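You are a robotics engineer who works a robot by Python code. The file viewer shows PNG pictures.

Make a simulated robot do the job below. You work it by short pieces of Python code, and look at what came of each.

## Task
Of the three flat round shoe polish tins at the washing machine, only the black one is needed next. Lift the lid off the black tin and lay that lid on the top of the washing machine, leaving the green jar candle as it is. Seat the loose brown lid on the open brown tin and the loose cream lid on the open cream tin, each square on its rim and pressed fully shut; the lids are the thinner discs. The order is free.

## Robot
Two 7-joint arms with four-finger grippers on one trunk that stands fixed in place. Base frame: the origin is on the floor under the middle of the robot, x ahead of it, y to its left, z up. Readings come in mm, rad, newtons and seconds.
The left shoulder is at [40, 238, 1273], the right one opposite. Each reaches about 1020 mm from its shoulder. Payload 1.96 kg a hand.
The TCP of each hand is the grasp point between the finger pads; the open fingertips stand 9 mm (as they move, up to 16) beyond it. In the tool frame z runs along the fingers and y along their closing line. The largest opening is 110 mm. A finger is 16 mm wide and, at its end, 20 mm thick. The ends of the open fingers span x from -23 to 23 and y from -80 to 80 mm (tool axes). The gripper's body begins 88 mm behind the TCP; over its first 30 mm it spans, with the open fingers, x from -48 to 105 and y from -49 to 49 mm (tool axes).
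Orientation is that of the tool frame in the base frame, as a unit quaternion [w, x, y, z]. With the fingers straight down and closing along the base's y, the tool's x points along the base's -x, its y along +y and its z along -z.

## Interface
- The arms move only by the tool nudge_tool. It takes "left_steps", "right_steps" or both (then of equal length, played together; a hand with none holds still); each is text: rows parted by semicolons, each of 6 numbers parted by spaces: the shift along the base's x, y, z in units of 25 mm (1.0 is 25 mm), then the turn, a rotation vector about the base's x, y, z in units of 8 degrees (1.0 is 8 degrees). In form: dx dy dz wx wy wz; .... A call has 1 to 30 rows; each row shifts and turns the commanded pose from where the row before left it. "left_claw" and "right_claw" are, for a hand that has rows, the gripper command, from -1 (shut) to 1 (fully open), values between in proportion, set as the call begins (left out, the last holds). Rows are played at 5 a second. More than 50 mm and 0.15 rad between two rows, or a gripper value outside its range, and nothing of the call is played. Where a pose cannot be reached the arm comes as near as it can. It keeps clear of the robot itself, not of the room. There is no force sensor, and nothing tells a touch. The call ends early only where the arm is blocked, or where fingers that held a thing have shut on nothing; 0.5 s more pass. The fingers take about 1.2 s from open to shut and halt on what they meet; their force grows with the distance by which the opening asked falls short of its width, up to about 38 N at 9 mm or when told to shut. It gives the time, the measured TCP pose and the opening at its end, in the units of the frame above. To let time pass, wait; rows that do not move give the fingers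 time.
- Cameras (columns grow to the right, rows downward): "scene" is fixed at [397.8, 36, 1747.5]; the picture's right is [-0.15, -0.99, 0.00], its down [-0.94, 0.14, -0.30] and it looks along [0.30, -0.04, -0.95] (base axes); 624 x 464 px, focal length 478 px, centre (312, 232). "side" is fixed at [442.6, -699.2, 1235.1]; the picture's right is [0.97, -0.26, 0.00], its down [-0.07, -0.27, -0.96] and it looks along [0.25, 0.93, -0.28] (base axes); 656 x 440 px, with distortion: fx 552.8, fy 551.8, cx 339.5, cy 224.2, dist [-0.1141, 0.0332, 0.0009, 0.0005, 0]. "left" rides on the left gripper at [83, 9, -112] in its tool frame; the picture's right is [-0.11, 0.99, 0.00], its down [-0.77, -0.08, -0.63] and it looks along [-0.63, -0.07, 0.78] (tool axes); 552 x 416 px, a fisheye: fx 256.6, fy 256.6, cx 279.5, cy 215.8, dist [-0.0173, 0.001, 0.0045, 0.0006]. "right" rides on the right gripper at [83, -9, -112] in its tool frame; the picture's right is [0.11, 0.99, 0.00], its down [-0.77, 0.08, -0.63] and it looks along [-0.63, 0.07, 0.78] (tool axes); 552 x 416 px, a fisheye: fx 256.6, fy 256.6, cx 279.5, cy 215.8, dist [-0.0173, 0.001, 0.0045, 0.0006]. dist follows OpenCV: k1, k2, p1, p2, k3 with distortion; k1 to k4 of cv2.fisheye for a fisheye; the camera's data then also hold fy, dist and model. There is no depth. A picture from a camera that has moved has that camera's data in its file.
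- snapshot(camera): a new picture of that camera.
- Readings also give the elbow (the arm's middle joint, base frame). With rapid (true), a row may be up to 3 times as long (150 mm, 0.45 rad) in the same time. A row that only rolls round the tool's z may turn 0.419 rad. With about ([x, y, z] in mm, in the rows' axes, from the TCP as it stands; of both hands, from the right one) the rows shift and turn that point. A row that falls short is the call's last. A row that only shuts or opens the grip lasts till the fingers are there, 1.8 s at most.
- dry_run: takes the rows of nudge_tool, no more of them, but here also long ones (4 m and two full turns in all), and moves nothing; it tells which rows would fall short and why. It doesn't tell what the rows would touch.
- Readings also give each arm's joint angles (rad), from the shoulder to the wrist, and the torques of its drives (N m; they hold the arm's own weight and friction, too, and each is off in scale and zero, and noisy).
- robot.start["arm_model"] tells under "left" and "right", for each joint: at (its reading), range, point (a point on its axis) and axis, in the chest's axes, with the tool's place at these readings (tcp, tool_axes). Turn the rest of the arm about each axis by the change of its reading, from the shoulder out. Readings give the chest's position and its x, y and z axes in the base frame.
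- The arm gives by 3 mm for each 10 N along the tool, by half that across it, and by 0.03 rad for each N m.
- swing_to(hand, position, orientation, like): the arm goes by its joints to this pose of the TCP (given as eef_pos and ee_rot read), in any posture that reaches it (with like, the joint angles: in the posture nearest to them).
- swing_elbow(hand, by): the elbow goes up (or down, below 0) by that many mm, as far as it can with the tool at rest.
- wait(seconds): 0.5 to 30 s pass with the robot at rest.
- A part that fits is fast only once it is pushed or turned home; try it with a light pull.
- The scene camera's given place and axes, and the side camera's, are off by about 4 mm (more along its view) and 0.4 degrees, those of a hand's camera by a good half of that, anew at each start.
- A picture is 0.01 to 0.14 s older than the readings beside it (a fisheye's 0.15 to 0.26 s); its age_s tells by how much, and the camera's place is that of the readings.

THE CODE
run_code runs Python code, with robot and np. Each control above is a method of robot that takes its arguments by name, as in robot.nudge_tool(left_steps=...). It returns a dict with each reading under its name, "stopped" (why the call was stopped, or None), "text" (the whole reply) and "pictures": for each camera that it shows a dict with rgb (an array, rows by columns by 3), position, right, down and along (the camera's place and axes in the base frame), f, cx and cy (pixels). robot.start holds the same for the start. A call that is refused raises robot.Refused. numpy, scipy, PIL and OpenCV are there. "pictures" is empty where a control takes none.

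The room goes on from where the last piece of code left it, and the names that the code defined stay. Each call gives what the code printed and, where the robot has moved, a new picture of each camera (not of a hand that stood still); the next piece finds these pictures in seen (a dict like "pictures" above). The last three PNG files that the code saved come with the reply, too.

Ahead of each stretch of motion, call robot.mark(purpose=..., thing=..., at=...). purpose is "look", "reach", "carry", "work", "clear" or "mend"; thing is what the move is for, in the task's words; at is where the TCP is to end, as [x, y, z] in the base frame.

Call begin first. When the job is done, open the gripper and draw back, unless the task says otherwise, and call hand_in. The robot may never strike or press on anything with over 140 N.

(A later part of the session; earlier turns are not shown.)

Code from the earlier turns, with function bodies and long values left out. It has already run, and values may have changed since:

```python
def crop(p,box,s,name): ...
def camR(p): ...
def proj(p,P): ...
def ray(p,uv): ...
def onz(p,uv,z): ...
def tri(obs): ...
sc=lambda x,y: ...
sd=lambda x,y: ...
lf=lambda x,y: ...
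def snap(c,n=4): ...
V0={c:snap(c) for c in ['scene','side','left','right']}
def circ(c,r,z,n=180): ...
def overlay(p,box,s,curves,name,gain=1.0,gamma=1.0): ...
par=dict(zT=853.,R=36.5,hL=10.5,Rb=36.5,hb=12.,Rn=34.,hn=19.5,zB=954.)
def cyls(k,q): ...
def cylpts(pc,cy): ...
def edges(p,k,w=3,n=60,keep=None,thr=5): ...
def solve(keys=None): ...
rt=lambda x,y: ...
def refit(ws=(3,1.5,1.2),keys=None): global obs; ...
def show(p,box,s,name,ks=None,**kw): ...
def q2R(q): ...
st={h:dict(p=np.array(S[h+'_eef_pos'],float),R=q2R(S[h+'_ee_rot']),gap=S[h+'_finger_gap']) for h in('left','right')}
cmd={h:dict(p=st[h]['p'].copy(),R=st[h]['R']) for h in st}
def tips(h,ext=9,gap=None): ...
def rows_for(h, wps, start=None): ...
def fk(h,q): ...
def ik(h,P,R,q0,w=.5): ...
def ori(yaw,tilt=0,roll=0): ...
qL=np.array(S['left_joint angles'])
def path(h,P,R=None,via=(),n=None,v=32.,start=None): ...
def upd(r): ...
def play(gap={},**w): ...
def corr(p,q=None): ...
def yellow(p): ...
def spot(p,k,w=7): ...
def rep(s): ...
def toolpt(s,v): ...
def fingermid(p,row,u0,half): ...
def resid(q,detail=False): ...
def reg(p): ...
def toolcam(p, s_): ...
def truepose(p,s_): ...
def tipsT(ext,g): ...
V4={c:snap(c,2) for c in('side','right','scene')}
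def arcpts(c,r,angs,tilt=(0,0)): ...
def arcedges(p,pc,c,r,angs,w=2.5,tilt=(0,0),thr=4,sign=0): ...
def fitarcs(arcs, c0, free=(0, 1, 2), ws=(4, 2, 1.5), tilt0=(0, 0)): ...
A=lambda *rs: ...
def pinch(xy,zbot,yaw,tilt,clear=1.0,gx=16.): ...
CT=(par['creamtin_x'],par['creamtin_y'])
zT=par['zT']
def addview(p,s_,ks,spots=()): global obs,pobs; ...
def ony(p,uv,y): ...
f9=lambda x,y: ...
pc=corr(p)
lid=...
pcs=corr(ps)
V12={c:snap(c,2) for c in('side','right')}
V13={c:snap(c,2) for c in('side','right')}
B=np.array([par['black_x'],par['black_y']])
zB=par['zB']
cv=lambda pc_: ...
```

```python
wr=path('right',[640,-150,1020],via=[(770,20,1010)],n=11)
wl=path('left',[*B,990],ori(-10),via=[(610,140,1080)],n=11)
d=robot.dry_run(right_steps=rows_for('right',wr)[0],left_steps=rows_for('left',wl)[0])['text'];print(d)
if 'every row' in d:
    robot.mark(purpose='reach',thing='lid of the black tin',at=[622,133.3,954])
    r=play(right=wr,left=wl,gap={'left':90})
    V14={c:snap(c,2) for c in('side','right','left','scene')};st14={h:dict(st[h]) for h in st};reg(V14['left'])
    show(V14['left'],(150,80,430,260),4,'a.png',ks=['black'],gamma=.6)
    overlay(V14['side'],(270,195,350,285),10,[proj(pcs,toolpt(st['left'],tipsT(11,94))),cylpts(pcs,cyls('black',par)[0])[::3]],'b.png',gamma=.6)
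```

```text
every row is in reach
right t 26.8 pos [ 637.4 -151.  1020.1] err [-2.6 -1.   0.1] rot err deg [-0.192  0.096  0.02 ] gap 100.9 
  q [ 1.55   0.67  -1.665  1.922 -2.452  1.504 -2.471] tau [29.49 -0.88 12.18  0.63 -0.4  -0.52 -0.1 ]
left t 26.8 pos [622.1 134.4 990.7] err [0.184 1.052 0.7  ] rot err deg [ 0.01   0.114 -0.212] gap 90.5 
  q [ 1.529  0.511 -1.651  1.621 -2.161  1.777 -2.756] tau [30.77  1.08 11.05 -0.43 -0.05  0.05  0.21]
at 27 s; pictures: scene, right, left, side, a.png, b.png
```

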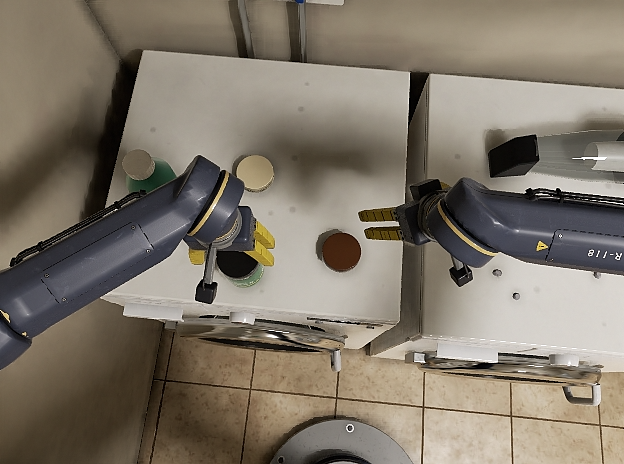

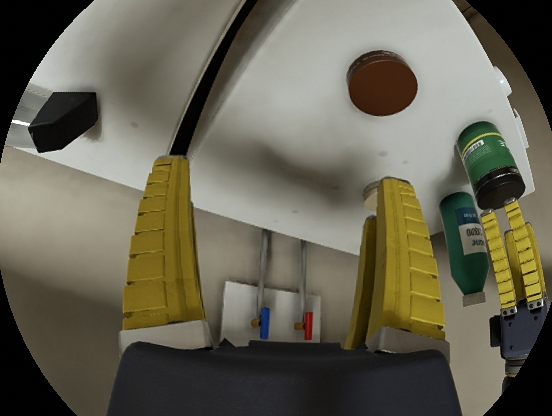

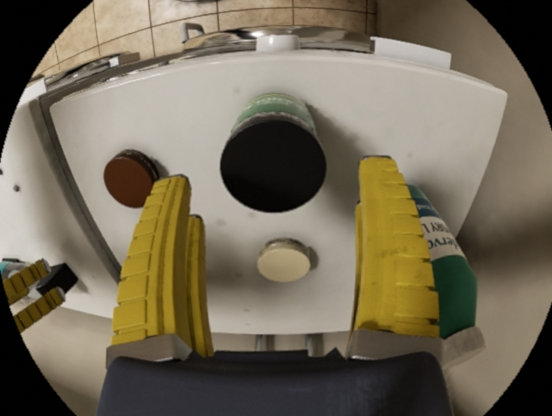

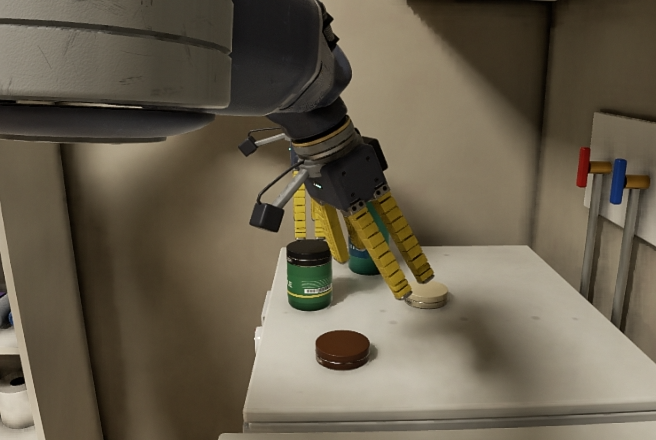

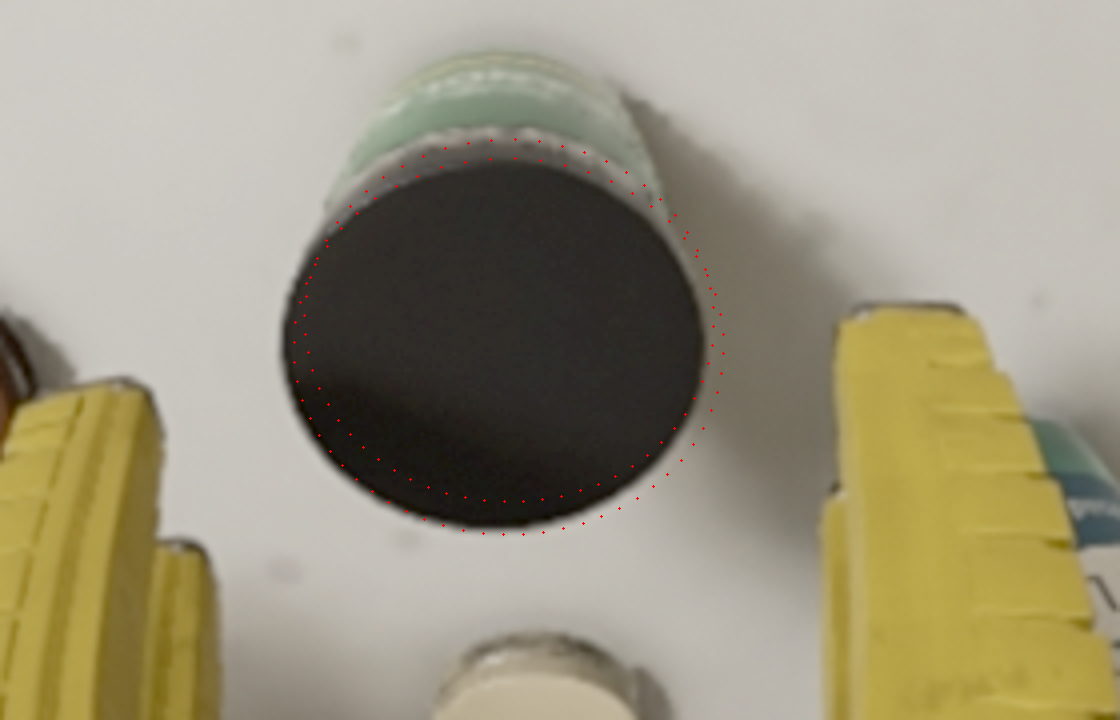

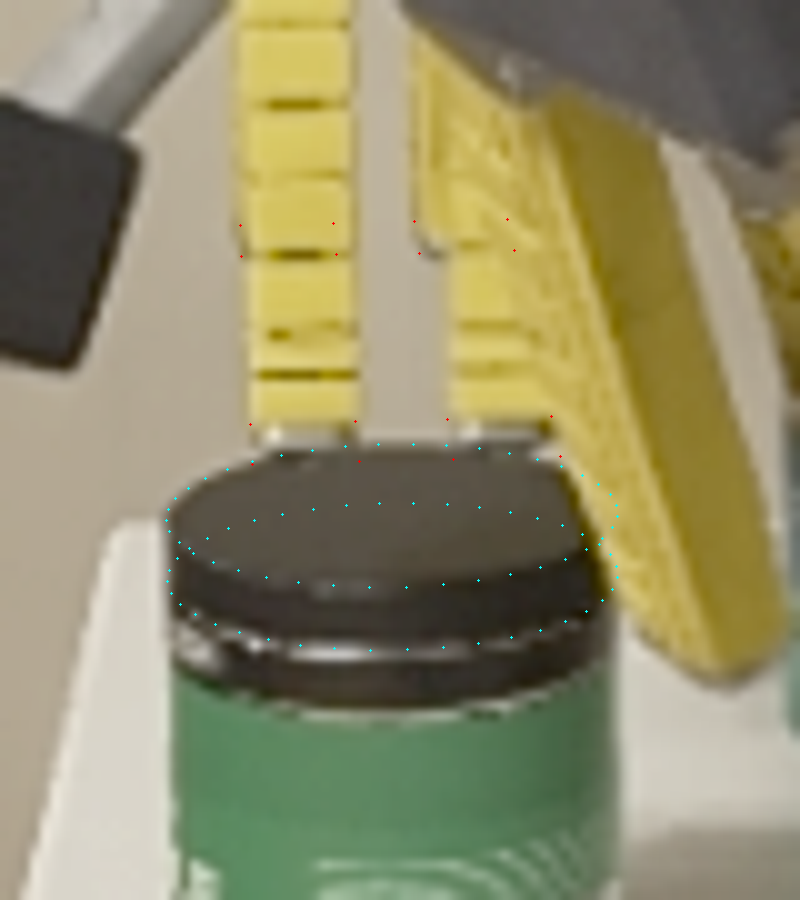

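```python
p=V14['left'];tcl=toolcam(p,st14['left'])
c0=st14['left']['R'].inv().apply(np.array([B[0]-.5,B[1]-2.5,zB])-st14['left']['p'])
lb,E=fitarcs([(p,tcl,36.3,0,A((70,290)),1)],c0,ws=(4,2,1.5))
f4=lambda x,y:(150+x/4-.5,80+y/4-.5)
def onx(p,uv,x):
    o,d=ray(p,uv);return o+d*(x-o[0])/d[0]
for uv in((160,430),(838,345),(25,402),(965,310),(100,382),(900,302)): print(uv,onx(tcl,f4(*uv),21))
for uv in((212,570),(822,510)): print(uv,onz(tcl,f4(*uv),6))
overlay(p,(130,110,430,250),4,[proj(tcl,tipsT(11,94)),proj(tcl,circ(lb,36.3,lb[2],90))],'a.png',gamma=.7)
print(toolpt(st14['left'],lb[:3]))
pr=corr(V14['right']);overlay(V14['right'],(450,110,552,260),7,[proj(pr,toolpt(st14['left'],tipsT(11,94)))]+cv(pr),'b.png',gamma=.6)
pq=corr(V14['scene']);overlay(V14['scene'],(200,205,290,295),10,[proj(pq,toolpt(st14['left'],tipsT(11,94)))]+cv(pq),'c.png',gamma=.6)
```

```text
fit [-0.064 -3.909 42.293] tilt deg [0. 0.] n 56 mad 0.05
(160, 430) [ 21.    -43.553  -3.74 ]
(838, 345) [21.    43.642  2.01 ]
(25, 402) [ 21.    -70.357   9.687]
(965, 310) [21.    64.779 10.411]
(100, 382) [ 21.    -58.359  12.275]
(900, 302) [21.    55.968 13.507]
(212, 570) [-10.63  -48.052   6.   ]
(822, 510) [-8.685 44.501  6.   ]
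[621.386 130.549 948.408]
at 27 s; pictures: a.png, b.png, c.png
```

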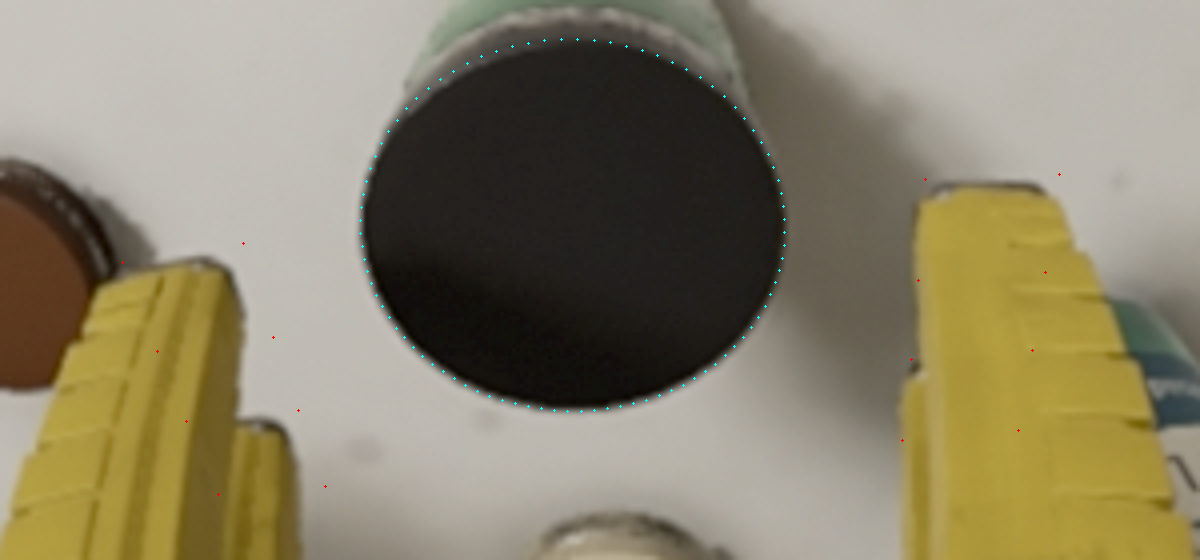

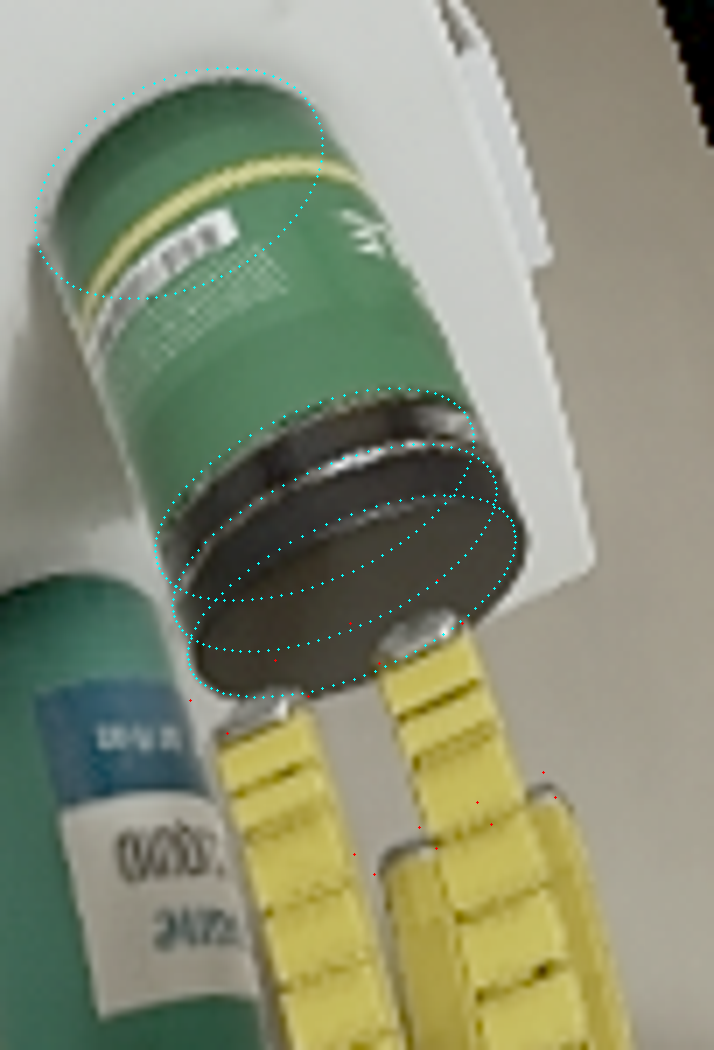

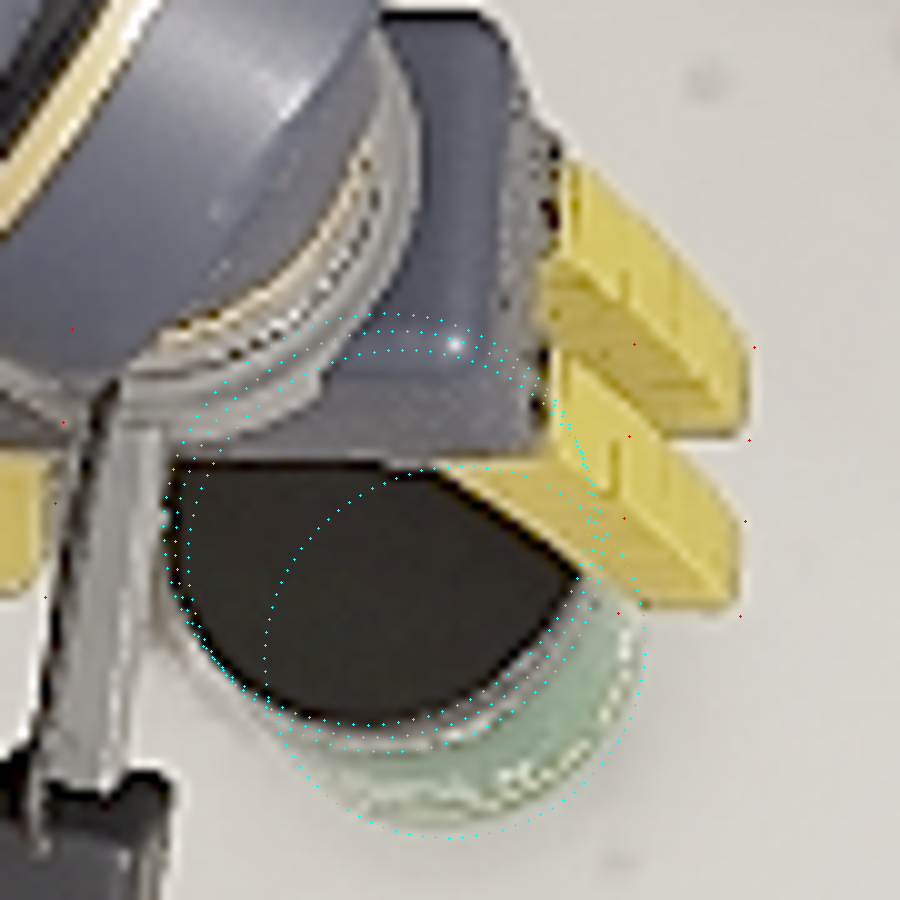

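```python
robot.mark(purpose='reach',thing='lid of the black tin',at=[621.7,132.5,952])
r=play(left=path('left',[621.6,131.6,951.3],n=4),gap={'left':80})
V15={c:snap(c,2) for c in('side','right','left')};st15={h:dict(st[h]) for h in st}
lb,E=fitarcs([(V15['left'],tcl,36.3,0,A((125,235)),1),(V15['left'],tcl,35.8,0,A((-50,50)),1)],[0,-2,3.5],ws=(4,2,1.5))
overlay(V15['left'],(130,110,430,270),4,[proj(tcl,circ(lb,36.3,lb[2],90))],'a.png',gamma=.7)
overlay(V15['side'],(270,205,350,285),11,[cylpts(pcs,cyls('black',par)[0])[::3]],'b.png',gamma=.6)
overlay(V15['right'],(460,140,552,240),9,[],'c.png',gamma=.6)
```

```text
left t 28.1 pos [621.1 132.6 951.6] err [-0.5  1.   0.3] rot err deg [ 0.01   0.114 -0.212] gap 81.0 
  q [ 1.475  0.501 -1.669  1.6   -2.185  1.721 -2.733] tau [30.1   0.9  11.37 -0.09 -0.14 -0.15  0.27]
fit [-0.084 -1.85   3.167] tilt deg [0. 0.] n 47 mad 0.07
at 28 s; pictures: scene, left, side, a.png, b.png, c.png
```

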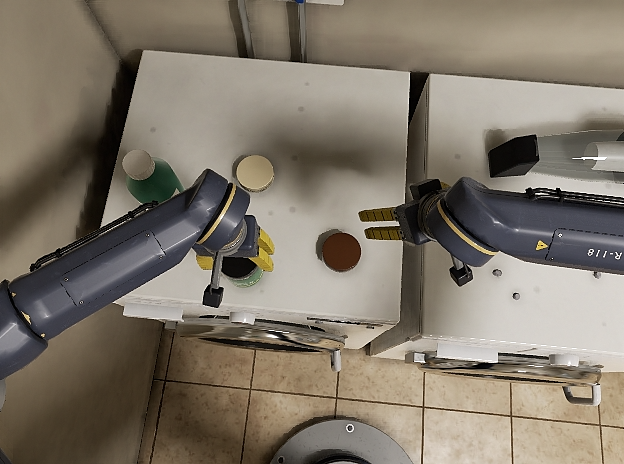

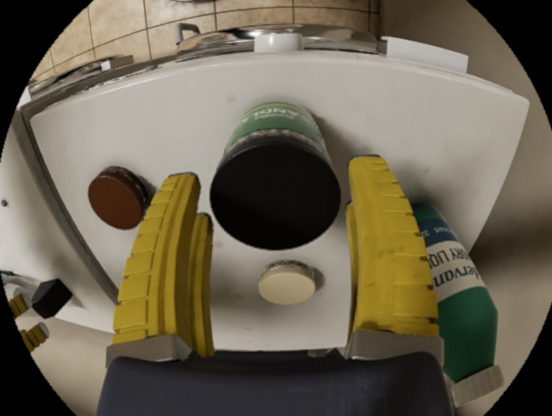

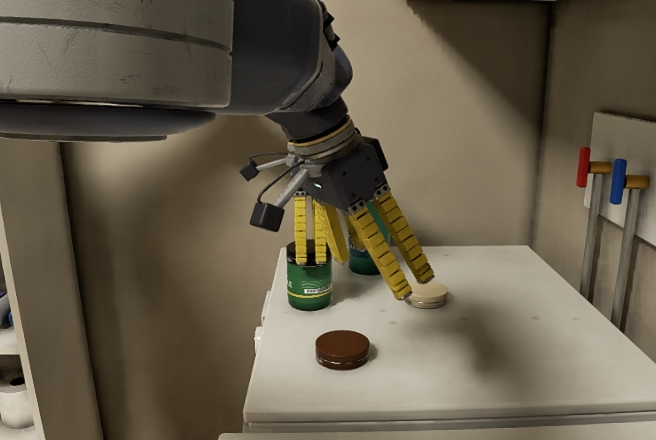

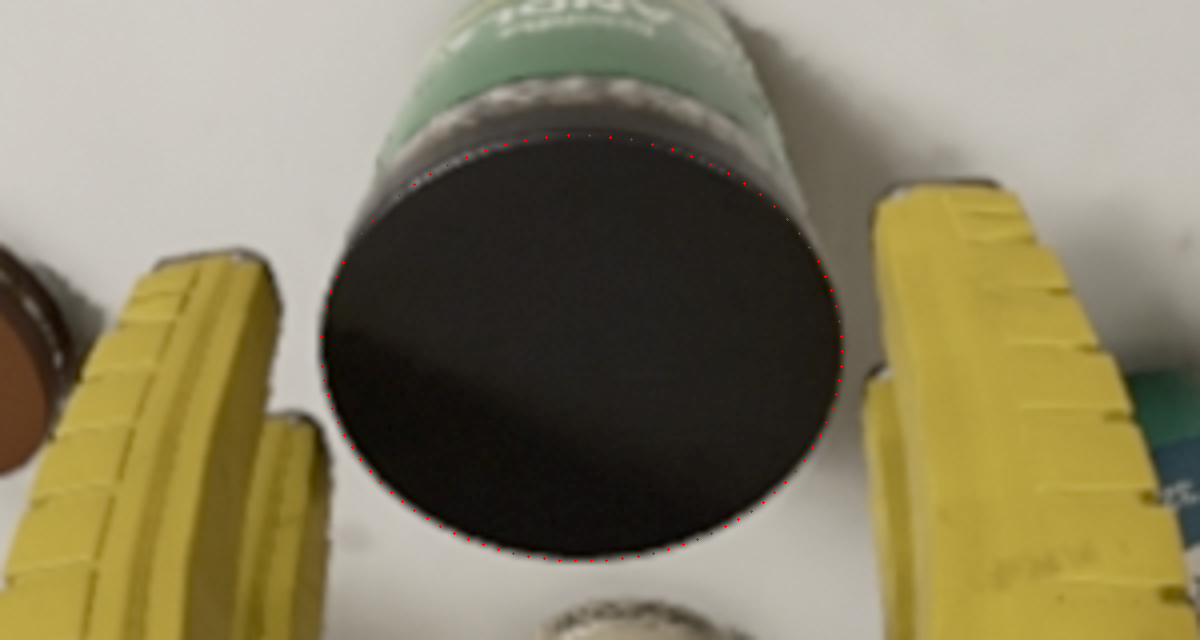

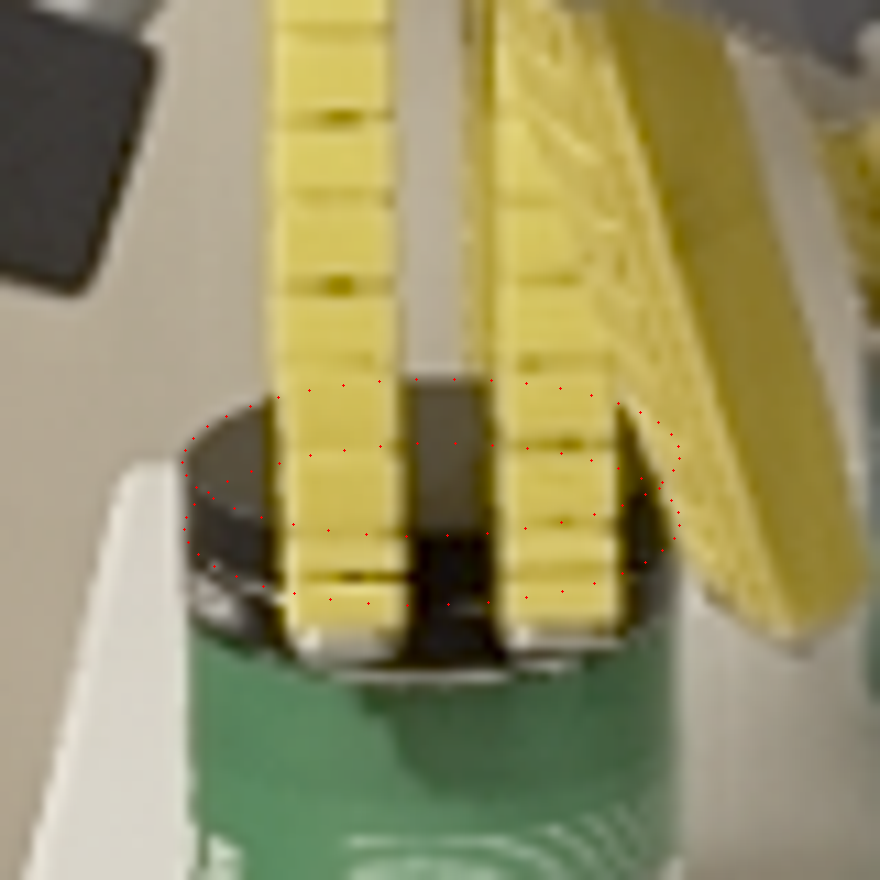

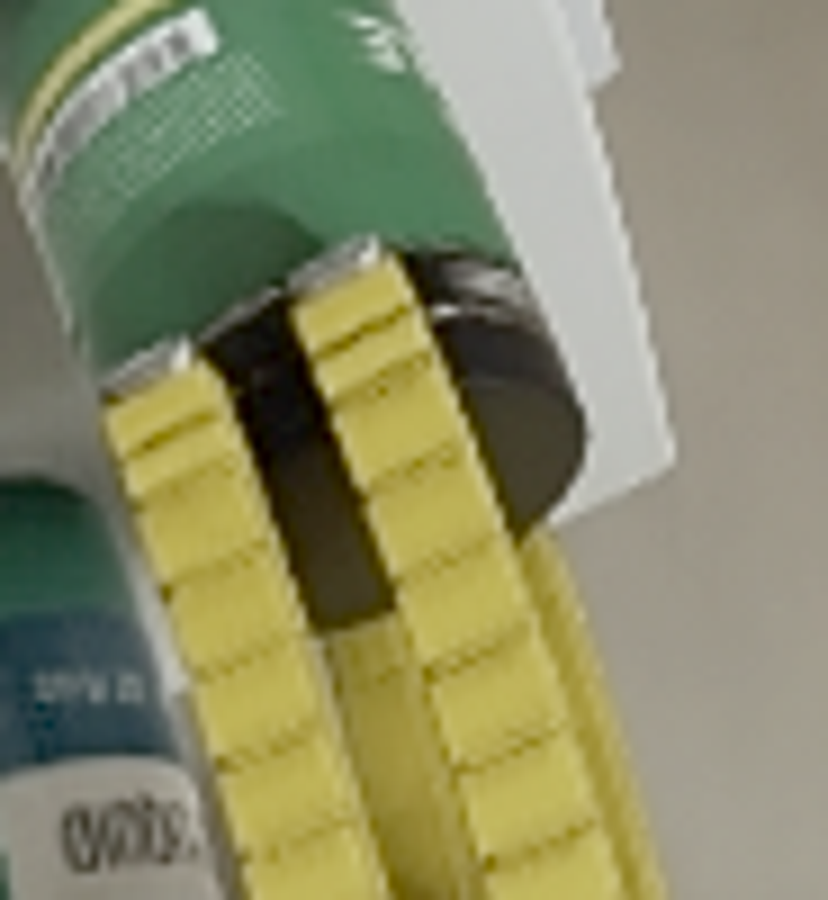

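```python
robot.mark(purpose='reach',thing='lid of the black tin',at=[621.7,132.5,952.5])
r=play(left=[(None,None,1),([621.6,131.6,952.5],None,2)],gap={'left':63.5})
robot.mark(purpose='work',thing='lid of the black tin',at=[621.7,132.5,960])
r=play(left=path('left',[621.6,131.6,960],n=4),gap={'left':56})
V16={c:snap(c,2) for c in('side','right','left')};st16={h:dict(st[h]) for h in st}
lb,E=fitarcs([(V16['left'],tcl,36.3,0,A((135,225)),1),(V16['left'],tcl,35.8,0,A((-50,50)),1)],[0,-2,4.5],ws=(4,2,1.5))
overlay(V16['left'],(130,90,430,270),4,[proj(tcl,circ(lb,36.3,lb[2],90))],'a.png',gamma=.7)
overlay(V16['side'],(270,205,350,285),11,[cylpts(pcs,cyls('black',par)[0])[::3]],'b.png',gamma=.6)
overlay(V16['right'],(460,140,552,240),9,[],'c.png',gamma=.6)
```

```text
left t 29.3 pos [622.1 132.8 952.9] err [0.5 1.2 0.4] rot err deg [ 0.01   0.114 -0.212] gap 68.1 
  q [ 1.477  0.503 -1.669  1.602 -2.183  1.721 -2.735] tau [30.65  1.34 11.72 -0.13  0.01 -0.15  0.2 ]
left t 30.3 pos [621.3 133.9 960.2] err [-0.3  2.3  0.2] rot err deg [ 0.01   0.114 -0.212] gap 67.8 
  q [ 1.489  0.503 -1.669  1.609 -2.178  1.73  -2.733] tau [31.05  1.35 11.29 -0.11  0.03  0.02  0.2 ]
fit [-0.176 -2.041  3.639] tilt deg [0. 0.] n 42 mad 0.08
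at 30 s; pictures: scene, left, side, a.png, b.png, c.png
```

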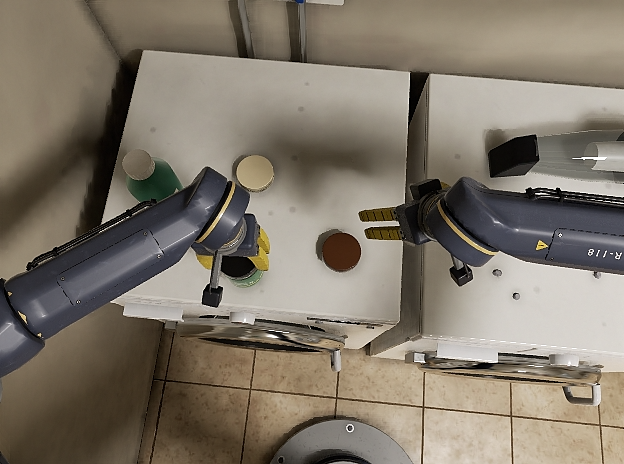

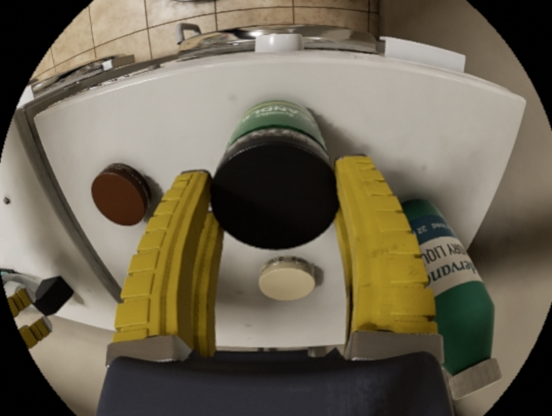

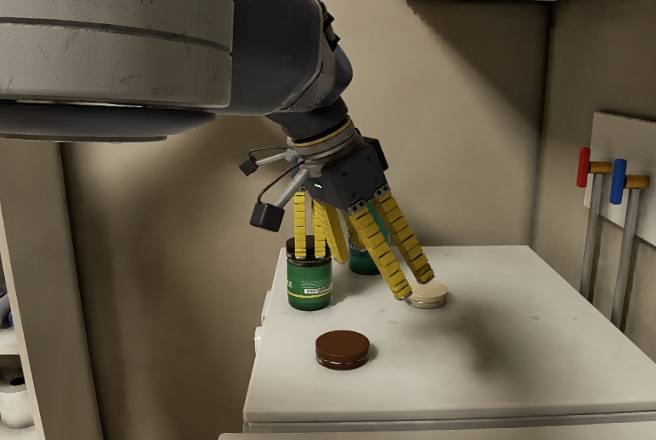

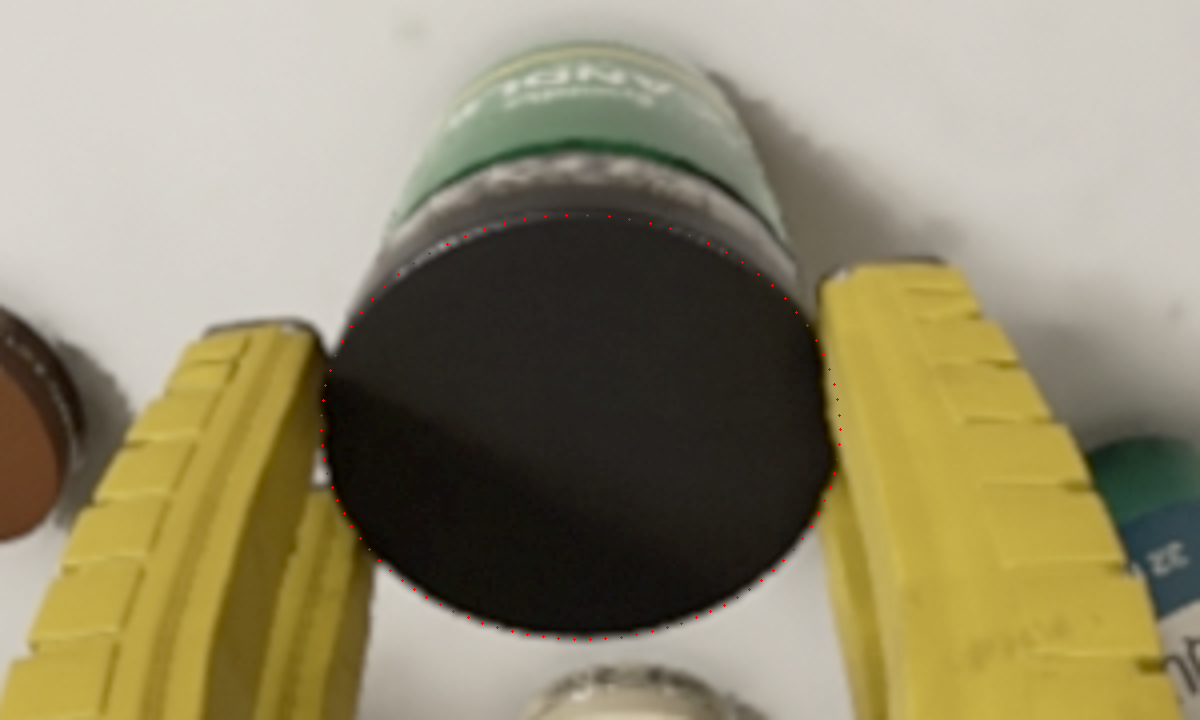

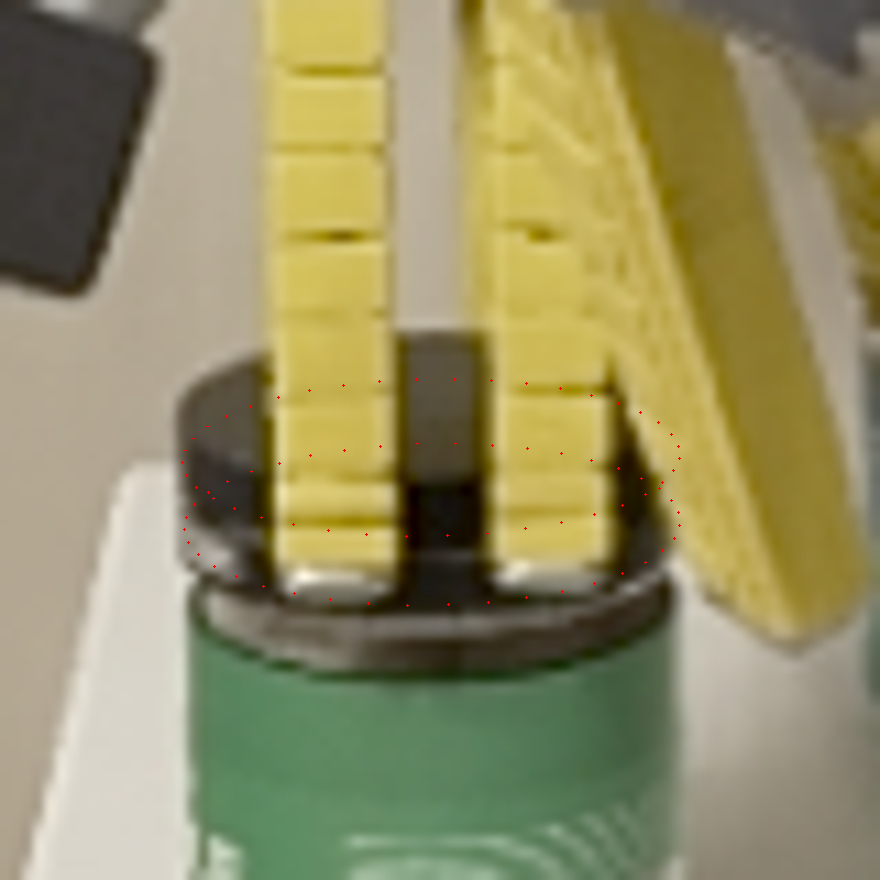

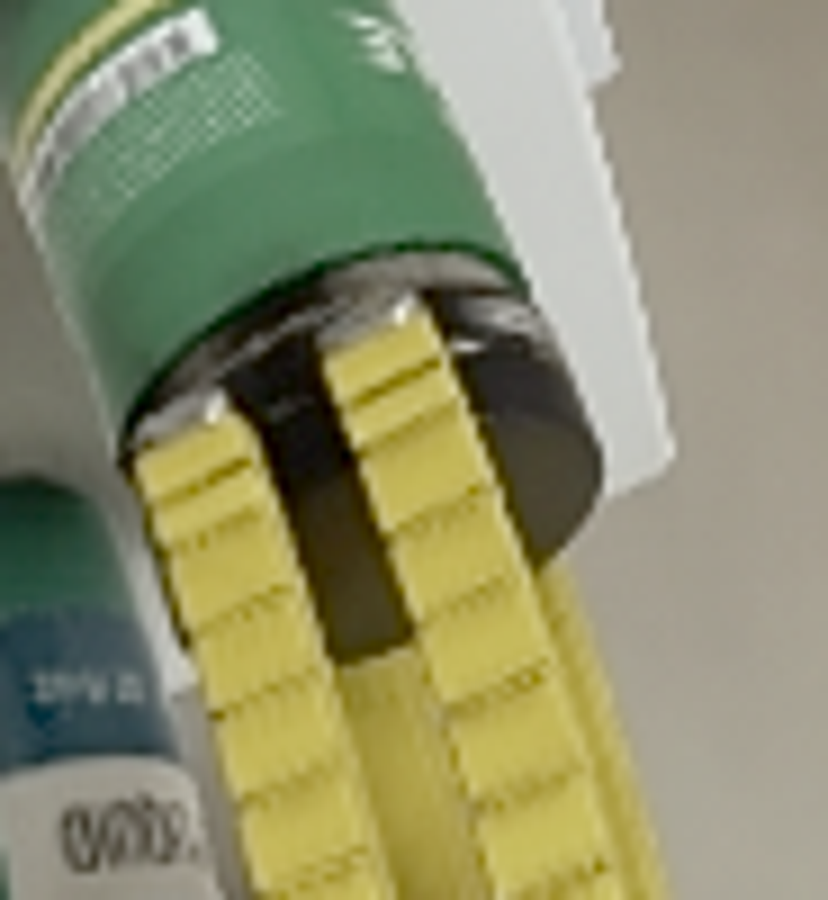

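```python
g4=lambda x,y:(130+x/4-.5,90+y/4-.5)
print([onx(tcl,u,19).round(1).tolist() for u in((336,170),(338,200),(343,235),(347,270),(350,300),(353,328),(210,185),(207,215),(198,260),(194,300),(190,340))])
def rpath(az,tilt,n=20,back=85):
    Rf=ori(az,tilt,180);Ph=np.array([*B,932.])-Rf.apply([15,0,0]);Pp=Ph-Rf.apply([0,0,back])
    t=np.arange(1,n+1)/n;s=.35*t+.65*(3*t*t-2*t**3);p0=cmd['right']['p'];C=np.array([p0,p0+[-10,10,-15],Pp-Rf.apply([0,0,110])+[0,0,25],Pp]);out=[]
    for u in s:
        P=(1-u)**3*C[0]+3*u*(1-u)**2*C[1]+3*u*u*(1-u)*C[2]+u**3*C[3]
        out.append((P,None,1))
    for i,u in enumerate(t):
        u=min(1,u*1.02);out[i]=(out[i][0],ori(13+(az-13)*u,25+(tilt-25)*u,180*u),1)
    return out,Ph,Rf
for az,tilt in((66,85),(62,85),(66,82)):
    wp,Ph,Rf=rpath(az,tilt,24);q=st['right']['q'].copy();Rp=cmd['right']['R'];mx=0
    for i,(P,R,_) in enumerate(wp+[(Ph,Rf,3)]):
        q,e=ik('right',P,R,q);mx=max(mx,(R*Rp.inv()).magnitude());Rp=R
        if az==66 and tilt==85 and i%3==0 or i==24: print(i,P.round(),q,round(e,1),fk('right',q)[2][[3,5]].round().tolist(),'cam',(P+R.apply([100,-9,-112])).round(),'low',(P+R.apply(tipsT(10,120)))[:,2].min().round())
    print(az,tilt,mx,robot.dry_run(right_steps=rows_for('right',wp+[(Ph,Rf,3)])[0])['text'])
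print(robot.dry_run(left_steps=rows_for('left',[([621.6,131.6,952],ori(-20),3),([621.6,131.6,1000],None,3),([655,285,990],ori(10),5),([655,285,862],None,5)])[0])['text'])
```

```text
[[19.0, 31.6, 2.5], [19.0, 27.7, -23.2], [19.0, 25.7, -44.6], [19.0, 24.2, -60.7], [19.0, 23.1, -72.0], [19.0, 22.5, -81.2], [19.0, -33.3, -0.9], [19.0, -29.0, -26.1], [19.0, -26.9, -52.1], [19.0, -24.6, -69.3], [19.0, -23.1, -83.4]]
0 [ 639. -149. 1019.] [ 1.51   0.687 -1.629  1.945 -2.502  1.484 -2.358] 0.0 [[402.0, -493.0, 1249.0], [538.0, -177.0, 1221.0]] cam [ 502. -182. 1072.] low 995.0
3 [ 634. -144. 1014.] [ 1.374  0.741 -1.511  2.024 -2.643  1.42  -2.022] 0.0 [[382.0, -513.0, 1207.0], [513.0, -193.0, 1200.0]] cam [ 490. -156. 1053.] low 971.0
6 [ 623. -130. 1005.] [ 1.198  0.773 -1.372  2.091 -2.765  1.33  -1.692] 0.0 [[358.0, -524.0, 1156.0], [487.0, -204.0, 1172.0]] cam [ 477. -124. 1042.] low 944.0
9 [ 605. -104.  991.] [ 1.075  0.787 -1.329  2.132 -2.842  1.153 -1.291] 2.4 [[339.0, -529.0, 1121.0], [464.0, -208.0, 1137.0]] cam [ 463.  -89. 1037.] low 920.0
12 [587. -69. 974.] [ 0.635  0.642 -0.858  2.128 -2.842  1.151 -1.325] 6.4 [[276.0, -483.0, 988.0], [449.0, -204.0, 1095.0]] cam [ 453.  -56. 1039.] low 898.0
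15 [576. -28. 956.] [ 0.42   0.474 -0.666  2.085 -2.778  1.048 -1.225] 0.0 [[228.0, -422.0, 916.0], [440.0, -185.0, 1049.0]] cam [ 454.  -32. 1044.] low 879.0
18 [575.  12. 940.] [ 0.329  0.35  -0.577  1.97  -2.528  0.899 -1.152] 0.0 [[202.0, -373.0, 883.0], [452.0, -169.0, 1005.0]] cam [ 474.  -23. 1046.] low 876.0
21 [582.  42. 929.] [ 0.301  0.247 -0.509  1.813 -2.173  0.841 -1.172] 0.0 [[196.0, -331.0, 868.0], [478.0, -158.0, 964.0]] cam [ 512.  -29. 1041.] low 889.0
24 [621. 132. 917.] [ 0.39   0.051 -0.526  1.535 -2.036  0.816 -1.229] 0.0 [[235.0, -244.0, 874.0], [529.0, -75.0, 937.0]] cam [ 571.   42. 1026.] low 893.0
66 85 0.14126128551772107 right hand would fall short: row 11, 12 (row 11: joint 5 at its end (1 is at the shoulder); short by 9.0 mm and 0.07 rad; another posture of the arm reaches the last pose)
24 [621. 132. 917.] [ 0.315 -0.052 -0.396  1.573 -2.214  0.895 -1.243] 0.0 [[206.0, -202.0, 863.0], [515.0, -68.0, 937.0]] cam [ 565.   46. 1026.] low 893.0
62 85 0.1408395082817266 right hand would fall short: row 10, 11, 12 (row 10: joint 5 at its end (1 is at the shoulder); short by 12.0 mm and 0.105 rad; another posture of the arm reaches the last pose)
24 [621. 131. 917.] [ 0.431  0.104 -0.606  1.56  -2.086  0.777 -1.085] 0.0 [[249.0, -265.0, 883.0], [529.0, -75.0, 949.0]] cam [ 573.   46. 1032.] low 893.0
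66 82 0.13871887218638454 right hand would fall short: row 12 (row 12: joint 5 at its end (1 is at the shoulder); short by 7.0 mm and 0.052 rad; another posture of the arm reaches the last pose)
every row is in reach
at 30 s; pictures: scene, side
```

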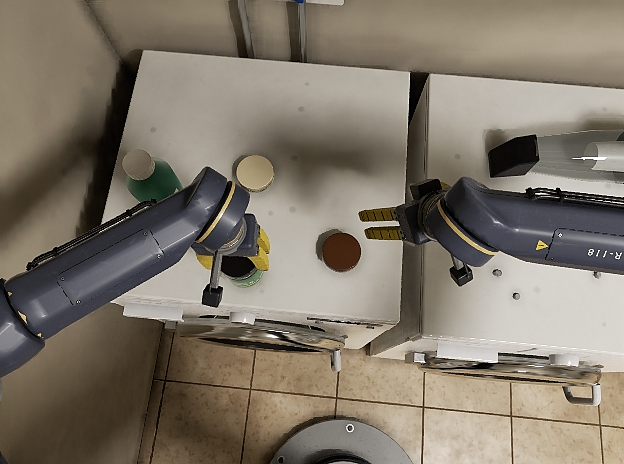

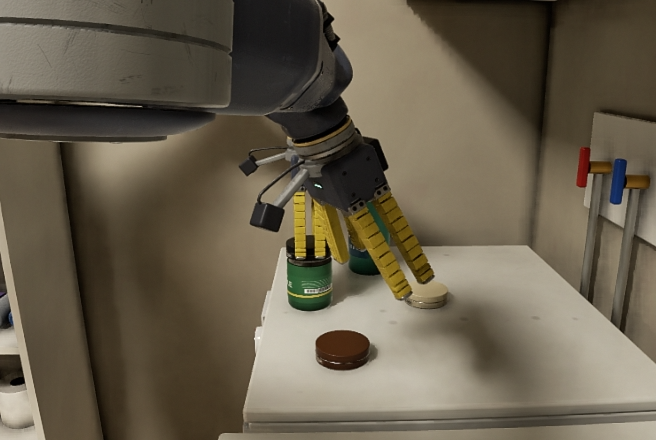

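```python
def rpath(az,tilt,n=22,back=80,lead=2.,ex=0.):
    Rf=ori(az,tilt,180);Ph=np.array([*B,932.])-Rf.apply([15,0,0]);Pp=Ph-Rf.apply([0,0,back])
    t=np.arange(1,n+1)/n;s=.5*t+.5*(3*t*t-2*t**3);p0=cmd['right']['p'];C=np.array([p0,p0+[-15,30,-15],Pp-Rf.apply([0,0,85])+[0,0,25],Pp]);out=[]
    for u,w in zip(s,t):
        P=(1-u)**3*C[0]+3*u*(1-u)**2*C[1]+3*u*u*(1-u)*C[2]+u**3*C[3]
        yw=13+(az-13)*(1-(1-w)**lead)+ex*np.sin(np.pi*w);net=(180-(az-13))*w
        out.append((P,ori(yw,25+(tilt-25)*w,net+yw-13),1))
    return out,Ph,Rf
body=np.array([[x,y,z] for x in(-48,30) for y in(-49,49) for z in(-88,-150)]+[[110,y,z] for y in(-30,12) for z in(-88,-135)])
for lead,ex in((2,0),(2,8),(3,5)):
    wp,Ph,Rf=rpath(68,87,lead=lead,ex=ex);q=st['right']['q'].copy();Rp=cmd['right']['R'];mx=0;low=[];dc=[]
    for i,(P,R,_) in enumerate(wp):
        q,e=ik('right',P,R,q);mx=max(mx,(R*Rp.inv()).magnitude());Rp=R;X=P+R.apply(np.vstack([tipsT(10,112),body]));low.append(X[:,2].min());dc.append(np.linalg.norm(X[:,:2]-B,axis=1).min())
    print(lead,ex,round(mx,3),q,fk('right',q)[2][[3,5]].round().tolist(),'\n low',np.round(low),'\n dist',np.round(dc));d=robot.dry_run(right_steps=rows_for('right',wp+[(Ph,Rf,3)])[0]);print(d['text'],list(d))
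```

```text
2 0 0.134 [ 0.417  0.332 -0.701  1.661 -1.661  0.624 -1.243] [[235.0, -362.0, 894.0], [506.0, -152.0, 933.0]] 
 low [993. 984. 974. 964. 955. 945. 937. 929. 923. 914. 905. 897. 890. 885. 882. 880. 880. 881. 884. 883. 880. 878.] 
 dist [205. 201. 195. 189. 184. 178. 173. 168. 163. 158. 152. 147. 141. 135. 127. 119. 112. 106. 100.  95.  92.  89.]
every row is in reach ['stopped', 'text', 'every row is in reach', 'pictures']
2 8 0.138 [ 0.422  0.337 -0.711  1.661 -1.651  0.614 -1.242] [[237.0, -364.0, 896.0], [506.0, -152.0, 933.0]] 
 low [992. 982. 972. 962. 953. 944. 937. 930. 922. 913. 905. 898. 893. 889. 886. 885. 885. 885. 887. 885. 881. 878.] 
 dist [205. 201. 195. 190. 185. 180. 175. 171. 165. 160. 154. 148. 141. 135. 126. 118. 111. 104.  99.  94.  91.  89.]
every row is in reach ['stopped', 'text', 'every row is in reach', 'pictures']
3 5 0.141 [ 0.425  0.341 -0.718  1.661 -1.644  0.606 -1.241] [[238.0, -366.0, 897.0], [506.0, -152.0, 933.0]] 
 low [991. 981. 970. 961. 952. 944. 937. 931. 922. 913. 905. 899. 894. 890. 887. 885. 885. 885. 887. 885. 881. 878.] 
 dist [205. 201. 195. 191. 186. 182. 177. 172. 167. 161. 155. 148. 141. 135. 126. 118. 111. 104.  99.  94.  91.  89.]
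every row is in reach ['stopped', 'text', 'every row is in reach', 'pictures']
at 30 s; pictures: scene, side
```

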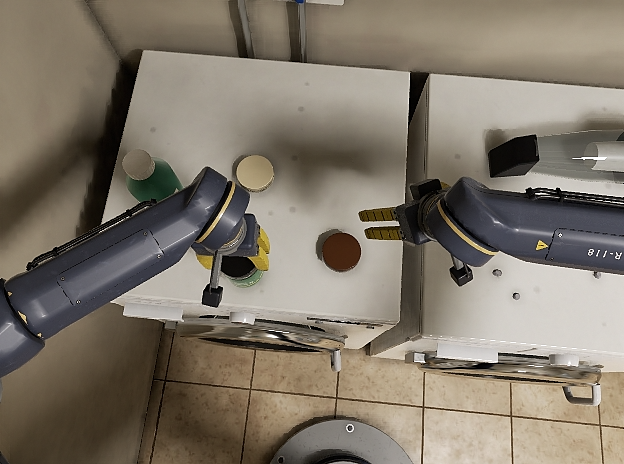

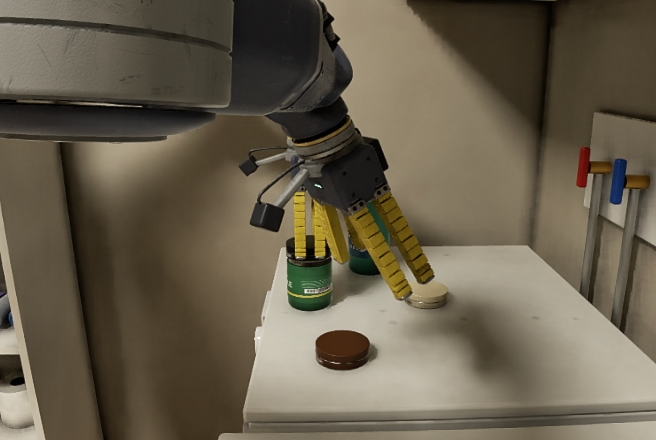

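```python
wp,Ph,Rf=rpath(68,87,lead=2,ex=6);n=len(wp)
wr=[(P+[0,0,22*np.sin(np.pi*((i+1)/n)**1.6)+5*(i+1)/n],R,1) for i,(P,R,_) in enumerate(wp)]
wl=[(None,None,n-10)]+path('left',[622.0,131.4,956],ori(-21),n=6)+[([622.0,131.4,952.3],None,3),(None,None,1)]
d=robot.dry_run(right_steps=rows_for('right',wr)[0],left_steps=rows_for('left',wl)[0])['text'];print(d)
if 'every row' in d:
    robot.mark(purpose='reach',thing='black tin (to hold its body)',at=Ph.round(1).tolist())
    r=play(right=wr,left=wl,gap={'right':100});print(r['right_elbow'])
    V17={c:snap(c,2) for c in('side','right','left','scene')};st17={h:dict(st[h]) for h in st};reg(V17['right'])
    pr=corr(V17['right']);overlay(V17['right'],(140,60,430,330),4,cv(pr),'a.png',gamma=.6)
    overlay(V17['side'],(230,205,370,320),8,[proj(pcs,toolpt(st['right'],tipsT(10,106)))]+cv(pcs),'b.png',gamma=.6)
```

```text
every row is in reach
right t 35.1 pos [590.1  56.1 926.5] err [-1.594 -2.447  0.293] rot err deg [ 0.237 -0.103  0.032] gap 100.9 
  q [ 0.424  0.347 -0.714  1.679 -1.66   0.611 -1.218] tau [21.95  0.27  7.83  7.99  0.44 -0.69  0.09]
left t 35.1 pos [621.2 131.9 952.3] err [-0.8  0.5  0. ] rot err deg [0.021 0.113 0.134] gap 67.8 
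  q [ 1.496  0.499 -1.7    1.602 -2.155  1.691 -2.906] tau [30.84  1.22 11.69 -0.2  -0.01 -0.02  0.2 ]
[235.8, -367.2, 898.5]
at 35 s; pictures: scene, right, left, side, a.png, b.png
```

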